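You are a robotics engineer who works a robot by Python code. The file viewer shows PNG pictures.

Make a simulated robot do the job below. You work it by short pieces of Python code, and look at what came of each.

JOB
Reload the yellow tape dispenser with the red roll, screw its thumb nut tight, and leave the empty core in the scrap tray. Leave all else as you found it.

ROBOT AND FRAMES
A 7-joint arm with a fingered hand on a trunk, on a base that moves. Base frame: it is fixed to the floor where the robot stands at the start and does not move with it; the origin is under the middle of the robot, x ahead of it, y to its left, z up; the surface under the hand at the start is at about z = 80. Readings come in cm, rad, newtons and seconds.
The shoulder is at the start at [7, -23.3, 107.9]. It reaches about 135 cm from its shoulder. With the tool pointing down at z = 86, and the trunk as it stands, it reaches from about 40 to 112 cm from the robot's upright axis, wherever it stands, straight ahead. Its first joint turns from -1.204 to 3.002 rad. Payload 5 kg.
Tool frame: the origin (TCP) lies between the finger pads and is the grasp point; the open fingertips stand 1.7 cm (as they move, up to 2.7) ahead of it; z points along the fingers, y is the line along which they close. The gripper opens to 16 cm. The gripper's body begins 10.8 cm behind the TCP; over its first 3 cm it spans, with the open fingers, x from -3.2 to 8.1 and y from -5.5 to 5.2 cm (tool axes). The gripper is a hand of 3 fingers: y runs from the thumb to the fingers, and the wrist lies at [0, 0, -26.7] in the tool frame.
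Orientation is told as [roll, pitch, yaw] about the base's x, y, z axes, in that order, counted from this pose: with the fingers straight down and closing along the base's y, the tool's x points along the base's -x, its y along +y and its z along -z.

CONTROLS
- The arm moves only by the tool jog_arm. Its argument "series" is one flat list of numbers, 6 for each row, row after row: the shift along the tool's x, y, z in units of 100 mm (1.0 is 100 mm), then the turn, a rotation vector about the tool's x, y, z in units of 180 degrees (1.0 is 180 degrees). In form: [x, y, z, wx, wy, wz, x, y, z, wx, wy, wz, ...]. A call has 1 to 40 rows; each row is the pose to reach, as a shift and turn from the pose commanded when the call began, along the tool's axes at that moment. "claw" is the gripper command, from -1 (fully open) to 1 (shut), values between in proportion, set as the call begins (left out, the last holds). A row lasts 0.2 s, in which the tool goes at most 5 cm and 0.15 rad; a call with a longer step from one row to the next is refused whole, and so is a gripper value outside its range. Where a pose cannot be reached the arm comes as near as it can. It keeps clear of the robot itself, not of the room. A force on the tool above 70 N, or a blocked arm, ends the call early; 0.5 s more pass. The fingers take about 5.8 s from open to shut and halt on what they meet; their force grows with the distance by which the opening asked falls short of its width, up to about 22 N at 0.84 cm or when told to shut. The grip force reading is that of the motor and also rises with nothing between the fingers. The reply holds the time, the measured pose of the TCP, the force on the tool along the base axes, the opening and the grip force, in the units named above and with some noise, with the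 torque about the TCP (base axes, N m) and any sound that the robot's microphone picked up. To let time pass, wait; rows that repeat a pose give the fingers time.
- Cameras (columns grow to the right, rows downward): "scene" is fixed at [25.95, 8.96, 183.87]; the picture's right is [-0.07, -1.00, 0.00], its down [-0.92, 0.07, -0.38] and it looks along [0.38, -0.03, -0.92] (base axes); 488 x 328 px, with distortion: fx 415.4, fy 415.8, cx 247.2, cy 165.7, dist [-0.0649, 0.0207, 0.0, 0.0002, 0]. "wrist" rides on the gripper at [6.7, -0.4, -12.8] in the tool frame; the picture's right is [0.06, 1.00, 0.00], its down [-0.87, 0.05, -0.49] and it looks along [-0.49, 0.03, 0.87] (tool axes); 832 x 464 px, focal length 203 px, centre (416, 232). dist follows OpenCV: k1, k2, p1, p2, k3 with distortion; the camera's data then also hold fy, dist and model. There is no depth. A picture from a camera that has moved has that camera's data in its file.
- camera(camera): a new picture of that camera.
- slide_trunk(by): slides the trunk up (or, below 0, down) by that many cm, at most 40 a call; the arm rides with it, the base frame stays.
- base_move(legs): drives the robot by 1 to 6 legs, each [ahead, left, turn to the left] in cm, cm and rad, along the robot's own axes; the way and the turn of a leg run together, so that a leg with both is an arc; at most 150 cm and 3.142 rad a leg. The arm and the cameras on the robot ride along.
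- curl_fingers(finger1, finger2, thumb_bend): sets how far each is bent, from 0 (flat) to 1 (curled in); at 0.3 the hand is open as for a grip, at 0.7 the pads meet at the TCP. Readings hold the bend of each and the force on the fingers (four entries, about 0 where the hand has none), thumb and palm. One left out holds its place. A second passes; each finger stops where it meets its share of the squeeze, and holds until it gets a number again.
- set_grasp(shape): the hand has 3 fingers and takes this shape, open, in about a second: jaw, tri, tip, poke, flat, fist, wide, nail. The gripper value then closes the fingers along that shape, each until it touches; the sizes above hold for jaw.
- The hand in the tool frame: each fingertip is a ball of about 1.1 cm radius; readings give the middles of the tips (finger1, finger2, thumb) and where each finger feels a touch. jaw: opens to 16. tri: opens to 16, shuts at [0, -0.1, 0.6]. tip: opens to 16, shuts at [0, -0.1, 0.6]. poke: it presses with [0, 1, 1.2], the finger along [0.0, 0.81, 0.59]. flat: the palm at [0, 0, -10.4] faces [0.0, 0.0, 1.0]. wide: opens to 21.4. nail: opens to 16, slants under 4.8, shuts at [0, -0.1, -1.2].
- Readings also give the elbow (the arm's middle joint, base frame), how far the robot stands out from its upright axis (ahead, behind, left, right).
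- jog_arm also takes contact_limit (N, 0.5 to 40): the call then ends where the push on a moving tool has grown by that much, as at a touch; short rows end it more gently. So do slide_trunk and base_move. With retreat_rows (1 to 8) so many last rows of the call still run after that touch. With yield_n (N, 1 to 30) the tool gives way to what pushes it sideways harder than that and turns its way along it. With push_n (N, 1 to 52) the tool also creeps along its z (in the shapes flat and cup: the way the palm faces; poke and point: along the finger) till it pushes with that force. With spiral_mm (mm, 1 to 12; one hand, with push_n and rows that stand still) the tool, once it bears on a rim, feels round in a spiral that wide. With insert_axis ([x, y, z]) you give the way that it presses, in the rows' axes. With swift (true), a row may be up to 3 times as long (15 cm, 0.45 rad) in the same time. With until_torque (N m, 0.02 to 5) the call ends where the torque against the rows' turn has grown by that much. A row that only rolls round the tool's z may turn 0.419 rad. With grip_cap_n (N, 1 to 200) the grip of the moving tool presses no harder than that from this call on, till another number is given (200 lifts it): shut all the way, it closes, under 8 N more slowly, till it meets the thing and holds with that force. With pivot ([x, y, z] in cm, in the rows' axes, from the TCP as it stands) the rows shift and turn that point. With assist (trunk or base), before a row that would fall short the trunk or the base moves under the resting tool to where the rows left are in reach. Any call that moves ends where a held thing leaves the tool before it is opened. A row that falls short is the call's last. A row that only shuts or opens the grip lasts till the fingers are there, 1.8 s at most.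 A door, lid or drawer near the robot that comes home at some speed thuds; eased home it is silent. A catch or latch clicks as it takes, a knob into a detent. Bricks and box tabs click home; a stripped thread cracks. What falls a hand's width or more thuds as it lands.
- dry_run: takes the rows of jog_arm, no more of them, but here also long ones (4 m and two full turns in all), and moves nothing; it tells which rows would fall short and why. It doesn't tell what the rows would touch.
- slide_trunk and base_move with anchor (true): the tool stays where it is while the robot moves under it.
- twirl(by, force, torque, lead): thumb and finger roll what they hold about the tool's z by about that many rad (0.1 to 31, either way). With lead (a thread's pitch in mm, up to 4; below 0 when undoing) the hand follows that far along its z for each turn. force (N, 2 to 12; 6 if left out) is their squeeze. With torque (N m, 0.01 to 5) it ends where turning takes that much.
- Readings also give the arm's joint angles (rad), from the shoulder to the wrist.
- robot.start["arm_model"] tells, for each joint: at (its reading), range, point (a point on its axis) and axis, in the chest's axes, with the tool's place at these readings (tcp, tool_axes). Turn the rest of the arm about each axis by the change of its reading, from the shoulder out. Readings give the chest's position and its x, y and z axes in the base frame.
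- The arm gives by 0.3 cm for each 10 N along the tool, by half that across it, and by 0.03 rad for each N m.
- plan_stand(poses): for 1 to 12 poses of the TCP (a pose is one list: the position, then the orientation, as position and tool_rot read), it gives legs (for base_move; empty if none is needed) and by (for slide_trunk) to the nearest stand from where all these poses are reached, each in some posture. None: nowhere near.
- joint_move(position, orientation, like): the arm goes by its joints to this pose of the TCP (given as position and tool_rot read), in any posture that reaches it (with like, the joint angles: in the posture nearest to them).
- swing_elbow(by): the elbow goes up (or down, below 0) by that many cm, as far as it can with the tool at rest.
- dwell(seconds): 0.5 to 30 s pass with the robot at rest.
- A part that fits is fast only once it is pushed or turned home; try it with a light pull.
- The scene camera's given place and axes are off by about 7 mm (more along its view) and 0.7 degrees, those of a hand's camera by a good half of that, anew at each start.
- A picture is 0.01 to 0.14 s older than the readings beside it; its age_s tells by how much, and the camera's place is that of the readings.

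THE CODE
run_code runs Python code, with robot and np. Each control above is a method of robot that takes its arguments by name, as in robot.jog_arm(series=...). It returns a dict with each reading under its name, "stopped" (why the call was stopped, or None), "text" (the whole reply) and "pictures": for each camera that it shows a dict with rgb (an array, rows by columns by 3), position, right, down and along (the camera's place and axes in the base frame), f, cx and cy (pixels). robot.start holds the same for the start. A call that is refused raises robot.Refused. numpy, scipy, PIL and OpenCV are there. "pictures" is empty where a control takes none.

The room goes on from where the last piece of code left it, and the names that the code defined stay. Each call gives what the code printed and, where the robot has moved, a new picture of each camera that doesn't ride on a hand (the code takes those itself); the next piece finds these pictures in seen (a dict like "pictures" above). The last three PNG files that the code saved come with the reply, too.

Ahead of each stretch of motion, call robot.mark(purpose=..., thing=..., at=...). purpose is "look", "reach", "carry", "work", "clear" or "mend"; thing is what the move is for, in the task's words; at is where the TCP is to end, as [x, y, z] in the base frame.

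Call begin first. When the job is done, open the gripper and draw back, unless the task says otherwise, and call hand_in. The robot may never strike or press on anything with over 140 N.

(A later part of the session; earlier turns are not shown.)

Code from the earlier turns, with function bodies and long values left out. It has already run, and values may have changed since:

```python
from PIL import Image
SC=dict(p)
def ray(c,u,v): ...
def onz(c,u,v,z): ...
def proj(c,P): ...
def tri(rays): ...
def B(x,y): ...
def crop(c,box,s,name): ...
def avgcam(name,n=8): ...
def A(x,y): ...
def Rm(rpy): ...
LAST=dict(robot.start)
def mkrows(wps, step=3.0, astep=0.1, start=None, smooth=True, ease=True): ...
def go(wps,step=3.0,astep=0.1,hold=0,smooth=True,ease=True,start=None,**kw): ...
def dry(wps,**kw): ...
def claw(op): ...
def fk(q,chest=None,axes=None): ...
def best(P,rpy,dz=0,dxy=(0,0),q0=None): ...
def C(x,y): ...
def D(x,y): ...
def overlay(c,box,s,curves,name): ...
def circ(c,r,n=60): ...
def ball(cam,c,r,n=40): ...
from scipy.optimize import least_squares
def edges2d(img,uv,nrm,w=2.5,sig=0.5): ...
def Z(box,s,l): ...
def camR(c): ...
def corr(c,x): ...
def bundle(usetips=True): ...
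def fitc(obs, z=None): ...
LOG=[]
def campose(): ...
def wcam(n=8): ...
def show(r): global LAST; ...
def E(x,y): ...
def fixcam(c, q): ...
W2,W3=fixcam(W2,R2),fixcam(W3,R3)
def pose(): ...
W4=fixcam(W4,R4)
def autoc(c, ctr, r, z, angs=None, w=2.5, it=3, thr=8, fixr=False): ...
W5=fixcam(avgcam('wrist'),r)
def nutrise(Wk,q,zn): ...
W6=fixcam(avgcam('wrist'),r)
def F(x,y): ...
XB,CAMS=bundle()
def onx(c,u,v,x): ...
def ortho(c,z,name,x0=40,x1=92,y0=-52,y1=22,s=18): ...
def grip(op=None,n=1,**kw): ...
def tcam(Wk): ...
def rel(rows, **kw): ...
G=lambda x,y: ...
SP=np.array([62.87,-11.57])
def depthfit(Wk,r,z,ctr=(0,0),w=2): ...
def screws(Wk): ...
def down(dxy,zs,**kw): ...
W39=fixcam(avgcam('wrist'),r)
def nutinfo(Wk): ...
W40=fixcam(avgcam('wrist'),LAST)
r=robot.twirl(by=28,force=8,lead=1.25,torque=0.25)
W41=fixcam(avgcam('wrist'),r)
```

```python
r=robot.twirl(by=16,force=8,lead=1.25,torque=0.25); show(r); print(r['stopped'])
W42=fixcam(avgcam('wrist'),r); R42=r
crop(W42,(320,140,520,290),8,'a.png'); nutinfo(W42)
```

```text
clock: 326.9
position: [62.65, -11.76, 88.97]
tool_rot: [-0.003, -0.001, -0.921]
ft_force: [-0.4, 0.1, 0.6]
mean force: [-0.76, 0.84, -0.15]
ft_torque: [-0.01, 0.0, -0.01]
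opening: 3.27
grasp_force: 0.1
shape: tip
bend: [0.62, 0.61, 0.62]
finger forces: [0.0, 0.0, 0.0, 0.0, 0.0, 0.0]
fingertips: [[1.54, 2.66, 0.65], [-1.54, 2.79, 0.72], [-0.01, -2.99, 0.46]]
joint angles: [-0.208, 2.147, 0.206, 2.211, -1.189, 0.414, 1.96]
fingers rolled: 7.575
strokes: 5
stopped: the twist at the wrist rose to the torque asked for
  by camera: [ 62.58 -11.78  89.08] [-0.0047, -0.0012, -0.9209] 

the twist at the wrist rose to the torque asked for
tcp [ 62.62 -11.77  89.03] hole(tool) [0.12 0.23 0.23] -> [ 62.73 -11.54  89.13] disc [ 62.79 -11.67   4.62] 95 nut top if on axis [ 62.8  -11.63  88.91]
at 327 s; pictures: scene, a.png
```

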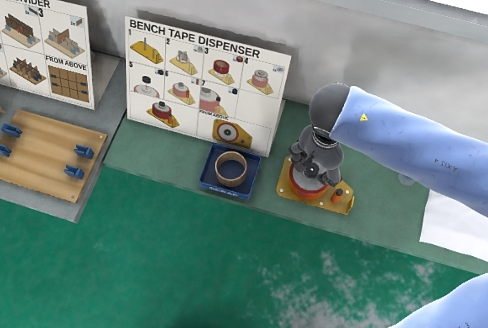

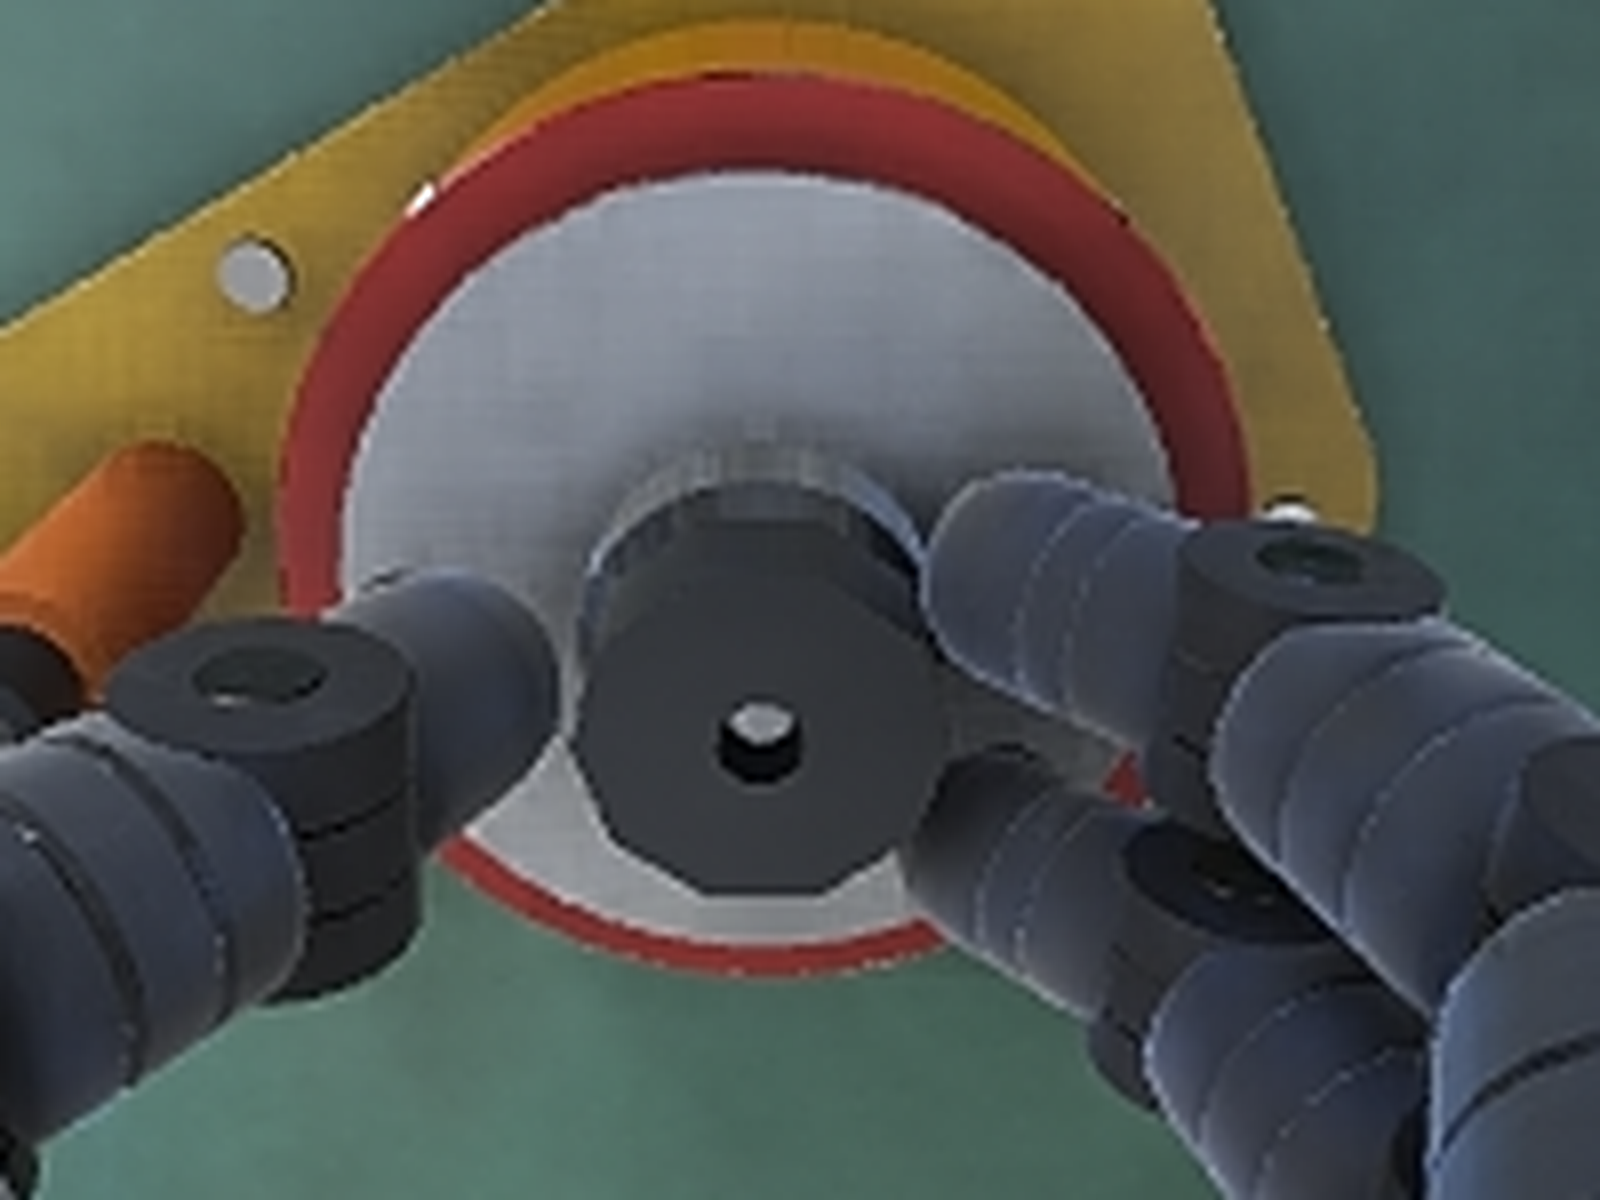

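```python
def nutphase(Wk,z=89.4):
    c=corr(Wk,XB[:6]); d=autoc(c,SP,4.62,86.2,w=3)[0]
    x=autoc(c,d[:2],1.74,z,w=3,thr=5)[0]
    t=np.radians(np.arange(0,360,1.5)); P=np.c_[x[0]+x[2]*np.cos(t),x[1]+x[2]*np.sin(t),z+0*t]; uv=proj(c,P); tg=np.roll(uv,-1,0)-np.roll(uv,1,0); n=np.c_[tg[:,1],-tg[:,0]]; n/=np.linalg.norm(n,axis=1)[:,None]
    e,g=edges2d(c['rgb'],uv,n,2); Q=np.array([onz(c,*u,z)[:2] for u in e[g>25]])
    def res(y):
        v=Q-y[:2]; a=(np.arctan2(v[:,1],v[:,0])-y[3])%(np.pi/5)-np.pi/10; return np.r_[np.linalg.norm(v,axis=1)*np.cos(a)-y[2],.5*(y[2]-1.71)]
    s=min([least_squares(res,[x[0],x[1],1.71,p0],loss='cauchy',f_scale=.02) for p0 in np.arange(0,.62,.1)],key=lambda s:s.cost)
    return s.x[:3],round(float(np.degrees(s.x[3])%36),1)
print('start',nutphase(W3),'now',nutphase(W42))
r=grip(None,grip_cap_n=22)
r=rel([[0,0,0,0,0,a] for a in np.arange(.04,.81,.04)],until_torque=0.45,pivot=[0.0,0.2,0])
W43=fixcam(avgcam('wrist'),r); R43=r
crop(W43,(320,140,520,290),8,'a.png'); print(nutphase(W43))
```

```text
start (array([ 62.95, -11.52,   1.71]), 14.8) now (array([ 62.77, -11.59,   1.72]), 5.6)
clock: 327.9
position: [62.67, -11.7, 88.97]
tool_rot: [-0.003, -0.001, -0.921]
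ft_force: [-0.4, -0.5, -0.3]
mean force: [0.02, -0.3, 0.29]
ft_torque: [0.0, -0.01, 0.04]
opening: 2.44
grasp_force: 15.8
shape: tip
bend: [0.64, 0.64, 0.64]
finger forces: [6.7, 7.1, 0.0, 0.1, 14.9, 0.0]
fingertips: [[1.51, 2.26, 0.59], [-1.48, 2.23, 0.67], [0.0, -2.36, 0.5]]
touch: [[0.91, 1.78, 0.58], [-1.07, 1.55, 0.58], [0.04, -1.52, 0.51]]
joint angles: [-0.208, 2.147, 0.206, 2.211, -1.189, 0.414, 1.96]
joints allow a turn about the tool's z of: [1.047, -5.061]
  by camera: [ 62.73 -11.73  88.98] [-0.0048, -0.0021, -0.9207] 

clock: 331.7
position: [62.55, -11.65, 89.06]
tool_rot: [-0.004, -0.002, -1.28]
ft_force: [-0.8, -2.4, 0.3]
ft_torque: [0.01, -0.03, 0.29]
opening: 2.37
grasp_force: 22.3
shape: tip
bend: [0.64, 0.64, 0.64]
finger forces: [12.1, 9.1, 0.1, 0.0, 22.4, 0.0]
fingertips: [[1.56, 2.14, 0.62], [-1.48, 2.23, 0.67], [0.0, -2.36, 0.5]]
touch: [[0.99, 1.72, 0.63], [-1.09, 1.6, 0.64], [0.13, -1.49, 0.48]]
joint angles: [-0.213, 2.135, 0.222, 2.213, -1.204, 0.412, 2.32]
joints allow a turn about the tool's z of: [0.698, -5.411]
stopped in row 11: the torque grew by the amount asked; the commanded pose is now the measured one
  by camera: [ 62.63 -11.62  88.92] [-0.0041, 0.0004, -1.2801] 

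(array([ 62.84, -11.53,   1.71]), 24.8)
at 332 s; pictures: scene, a.png
```

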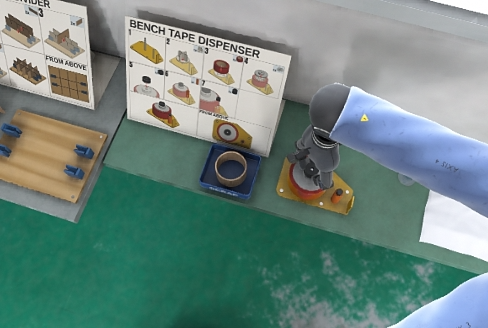

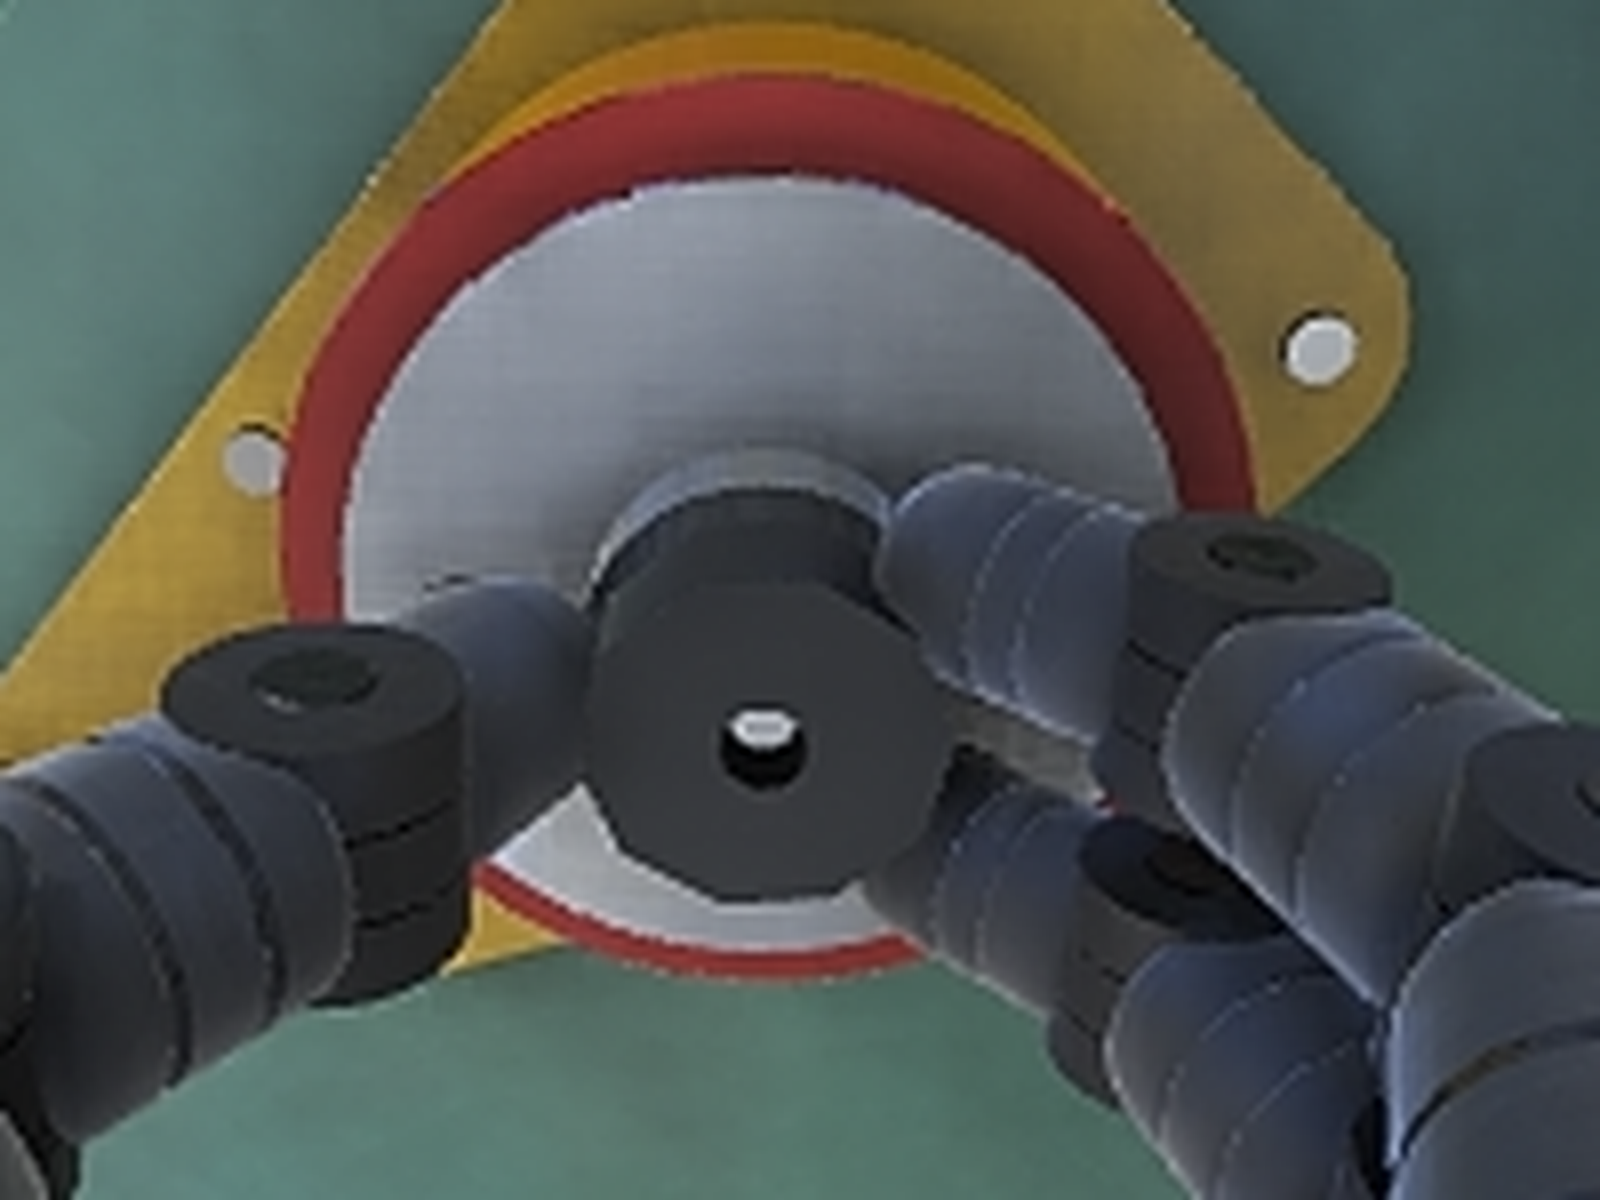

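```python
for n,Wk,z in (('W3',W3,89.4),('W4',W4,89.5),('W5',W5,89.8),('W6',W6,90.4),('W39',W39,89.8),('W40',W40,89.75),('W41',W41,89.5),('W42',W42,89.4),('W43',W43,89.4)): print(n,nutphase(Wk,z))
a=Image.fromarray(W3['rgb']).crop((402,221,424,243)).resize((550,550),Image.LANCZOS); b=Image.fromarray(W43['rgb']).crop((405,223,427,245)).resize((550,550),Image.LANCZOS)
Image.fromarray(np.hstack([a,b])).save('a.png')
print([ (q['clock'],k,q[k]) for q in LOG for k in q if 'sound' in k.lower() or 'heard' in k.lower()])
```

```text
W3 (array([ 62.95, -11.52,   1.71]), 14.8)
W4 (array([ 62.8 , -11.6 ,   1.72]), 8.6)
W5 (array([ 62.92, -11.48,   1.72]), 9.8)
W6 (array([ 62.83, -11.54,   1.74]), 9.7)
W39 (array([ 62.91, -11.51,   1.72]), 14.3)
W40 (array([ 62.9 , -11.5 ,   1.74]), 1.4)
W41 (array([ 62.93, -11.56,   1.72]), 28.9)
W42 (array([ 62.77, -11.59,   1.72]), 5.6)
W43 (array([ 62.84, -11.53,   1.71]), 24.8)
[]
at 332 s; pictures: a.png
```

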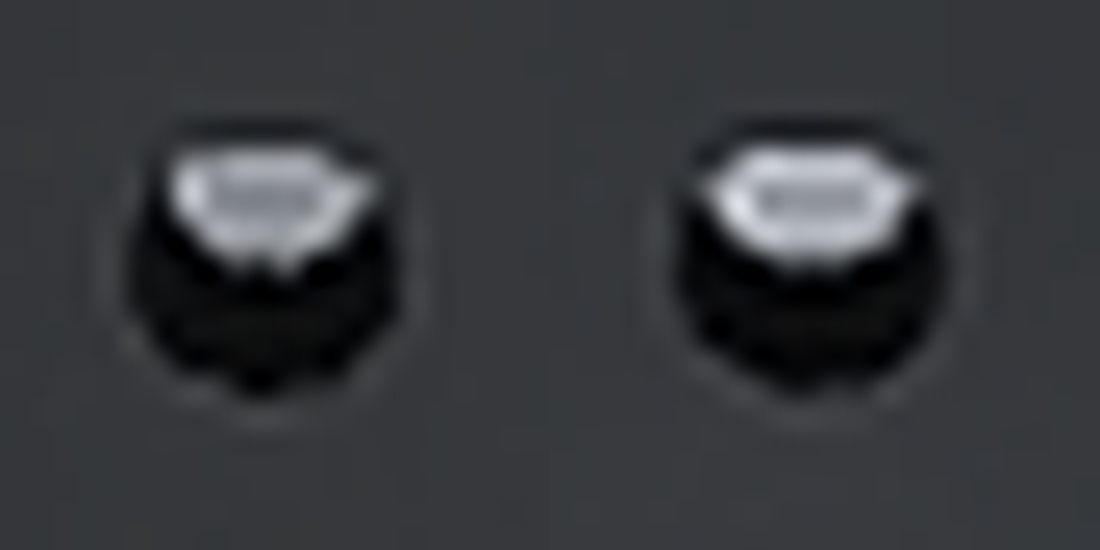

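```python
robot.mark(purpose='clear',thing='thumb nut',at=[55,-28,105])
r=rel([[0,0,0],[0,0,-1],[0,0,-3]],claw=claw(5.0))
r=go([([*SP,100],[0,0,-1.28]),([55,-28,105],[0,0,-1.28])],step=2.0,smooth=4,claw=-1.0)
W44=fixcam(avgcam('wrist'),r)
S6=avgcam('scene'); crop(S6,(190,105,445,255),6,'a.png'); crop(W44,(0,0,832,464),1.8,'b.png')
d=np.abs(S6['rgb'].astype(float)-SC['rgb']).max(2); Image.fromarray(np.clip(d*3,0,255).astype(np.uint8)).resize((1220,820)).save('c.png')
print(nutphase(W44))
```

```text
clock: 333.6
position: [62.78, -11.55, 92.11]
tool_rot: [-0.003, 0.0, -1.291]
ft_force: [0.6, -0.6, -0.1]
ft_torque: [0.01, 0.01, 0.02]
opening: 4.99
grasp_force: 0.1
shape: tip
bend: [0.57, 0.58, 0.58]
finger forces: [0.1, 0.0, 0.0, 0.0, 0.0, 0.0]
fingertips: [[1.53, 3.56, 0.62], [-1.46, 3.49, 0.53], [-0.01, -3.65, 0.49]]
joint angles: [-0.178, 2.155, 0.234, 2.196, -1.23, 0.464, 2.316]
joints allow a turn about the tool's z of: [0.698, -5.411]
  by camera: [ 62.73 -11.53  92.04] [-0.0035, -0.0021, -1.2915] 

clock: 336.8
position: [54.82, -28.04, 104.86]
tool_rot: [-0.003, 0.002, -1.283]
ft_force: [0.5, 0.0, 0.5]
ft_torque: [-0.02, -0.02, -0.01]
opening: 15.99
grasp_force: 0.1
shape: tip
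bend: [0.3, 0.3, 0.3]
finger forces: [0.0, 0.1, 0.0, 0.1, 0.0, 0.0]
fingertips: [[1.5, 8.98, 0.55], [-1.45, 9.03, 0.63], [0.0, -9.21, 0.5]]
joint angles: [0.304, 2.361, -0.267, 2.077, -1.267, 0.702, 1.861]
joints allow a turn about the tool's z of: [1.047, -4.887]
  by camera: [ 54.89 -28.03 104.96] [-0.0019, 0.0013, -1.2817] 

(array([ 62.94, -11.58,   1.71]), 25.3)
at 337 s; pictures: scene, a.png, b.png, c.png
```

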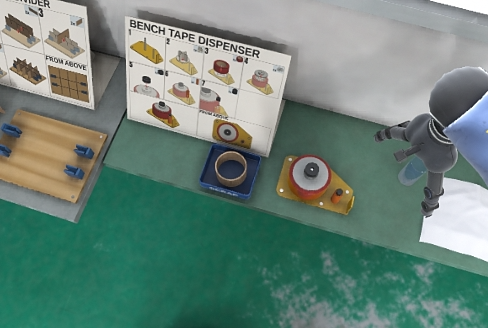

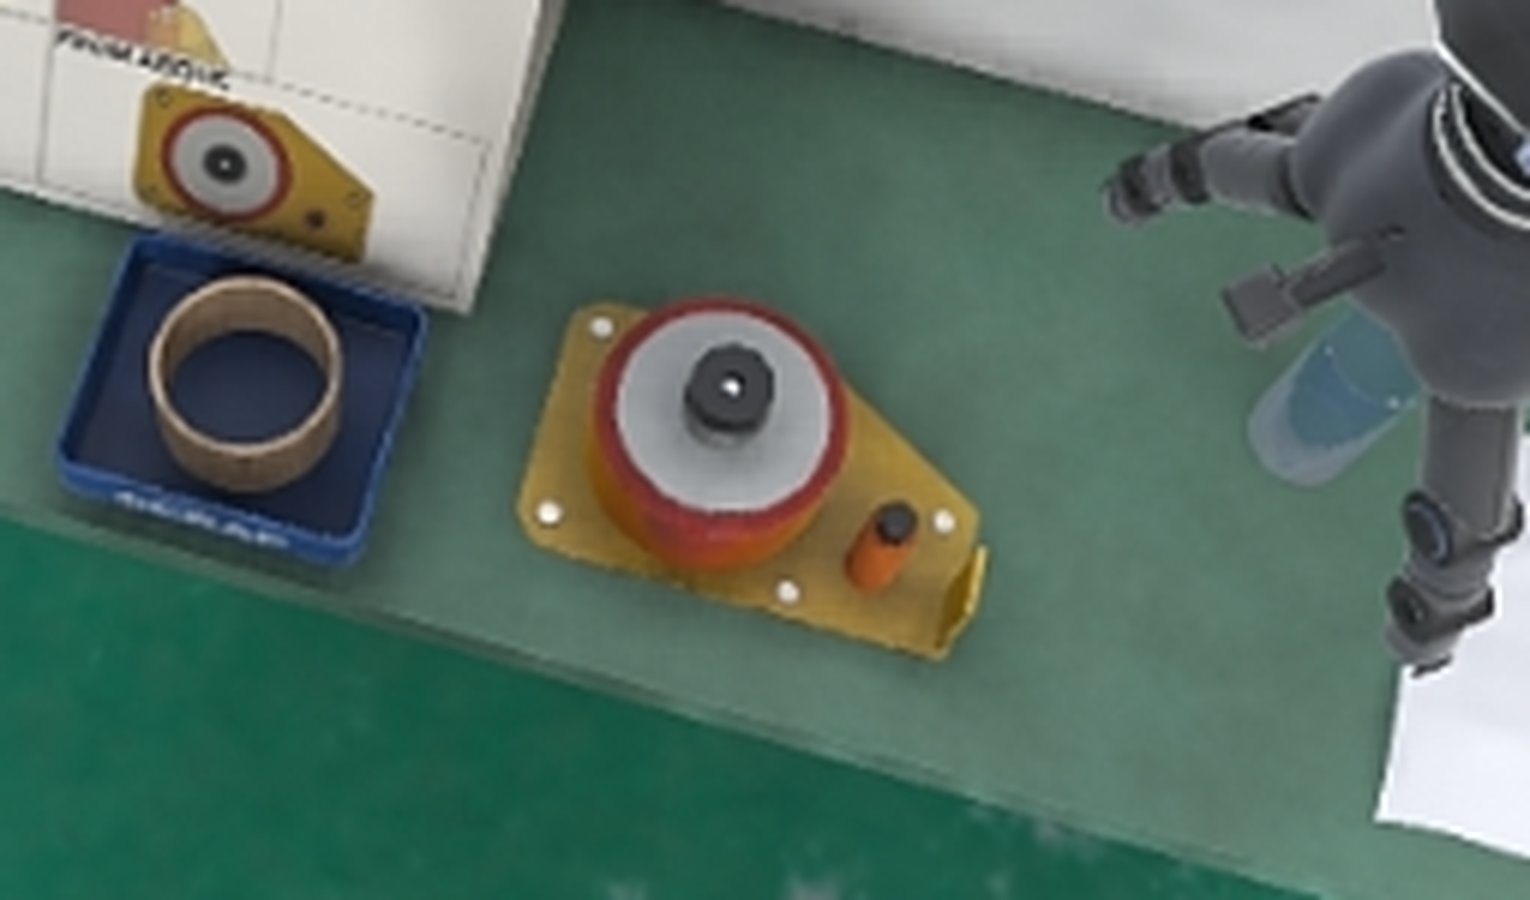

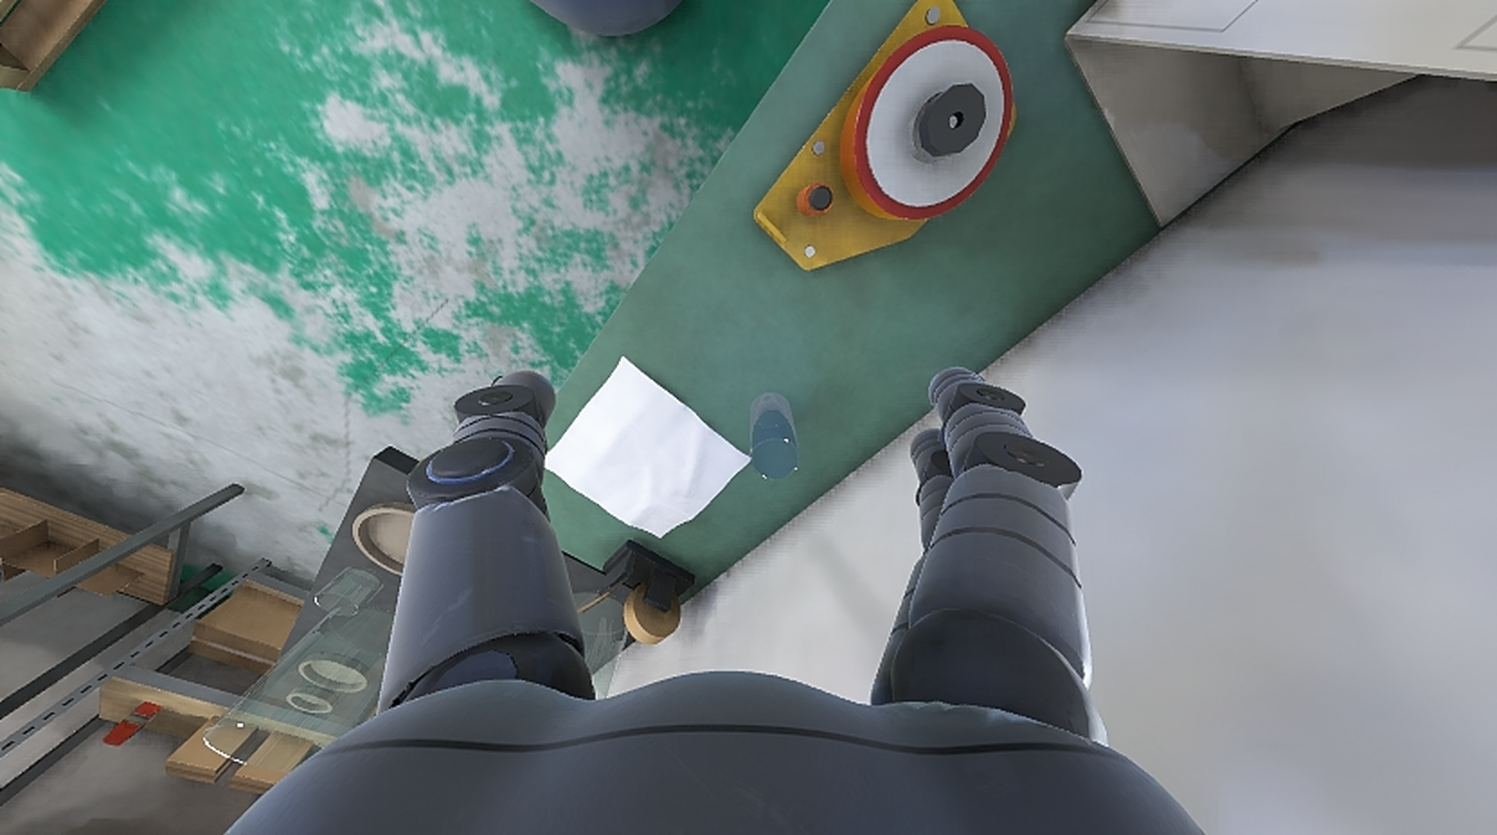

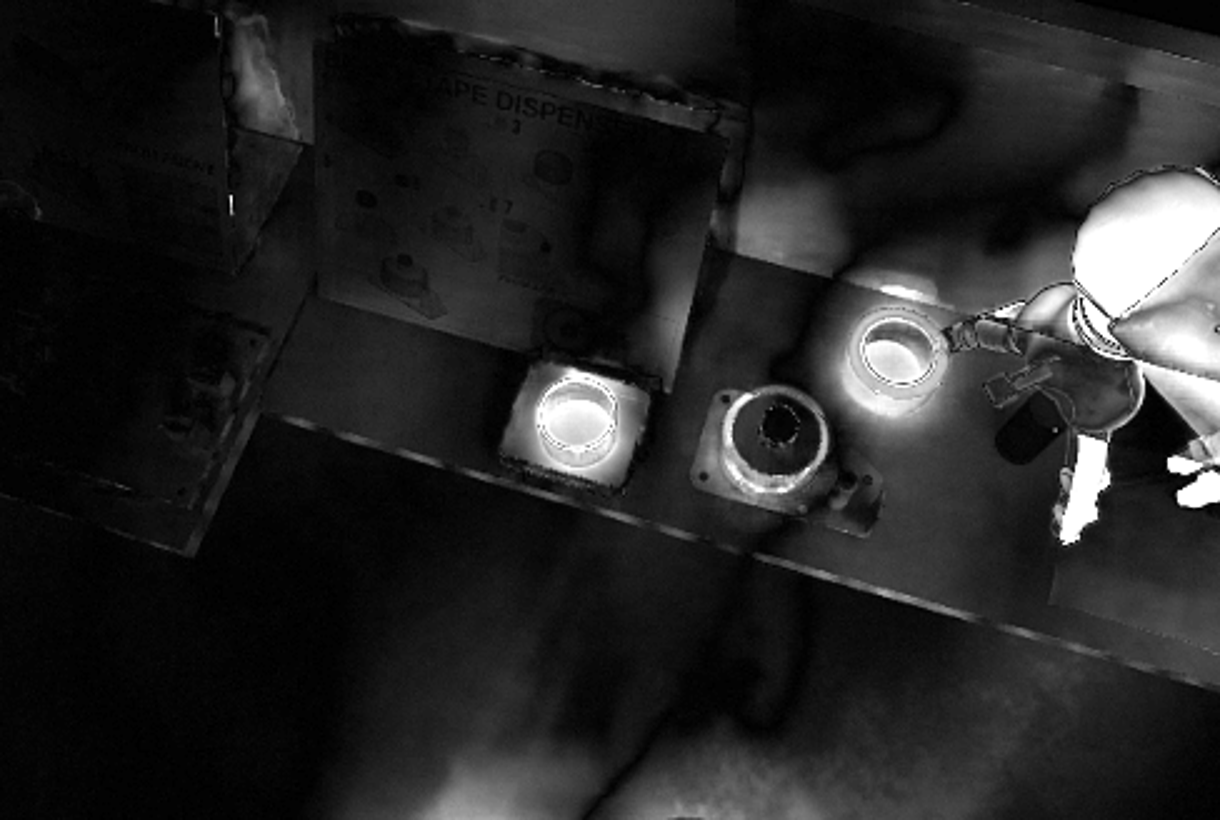

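Request:
hand_in()

```text
Handed in.
```

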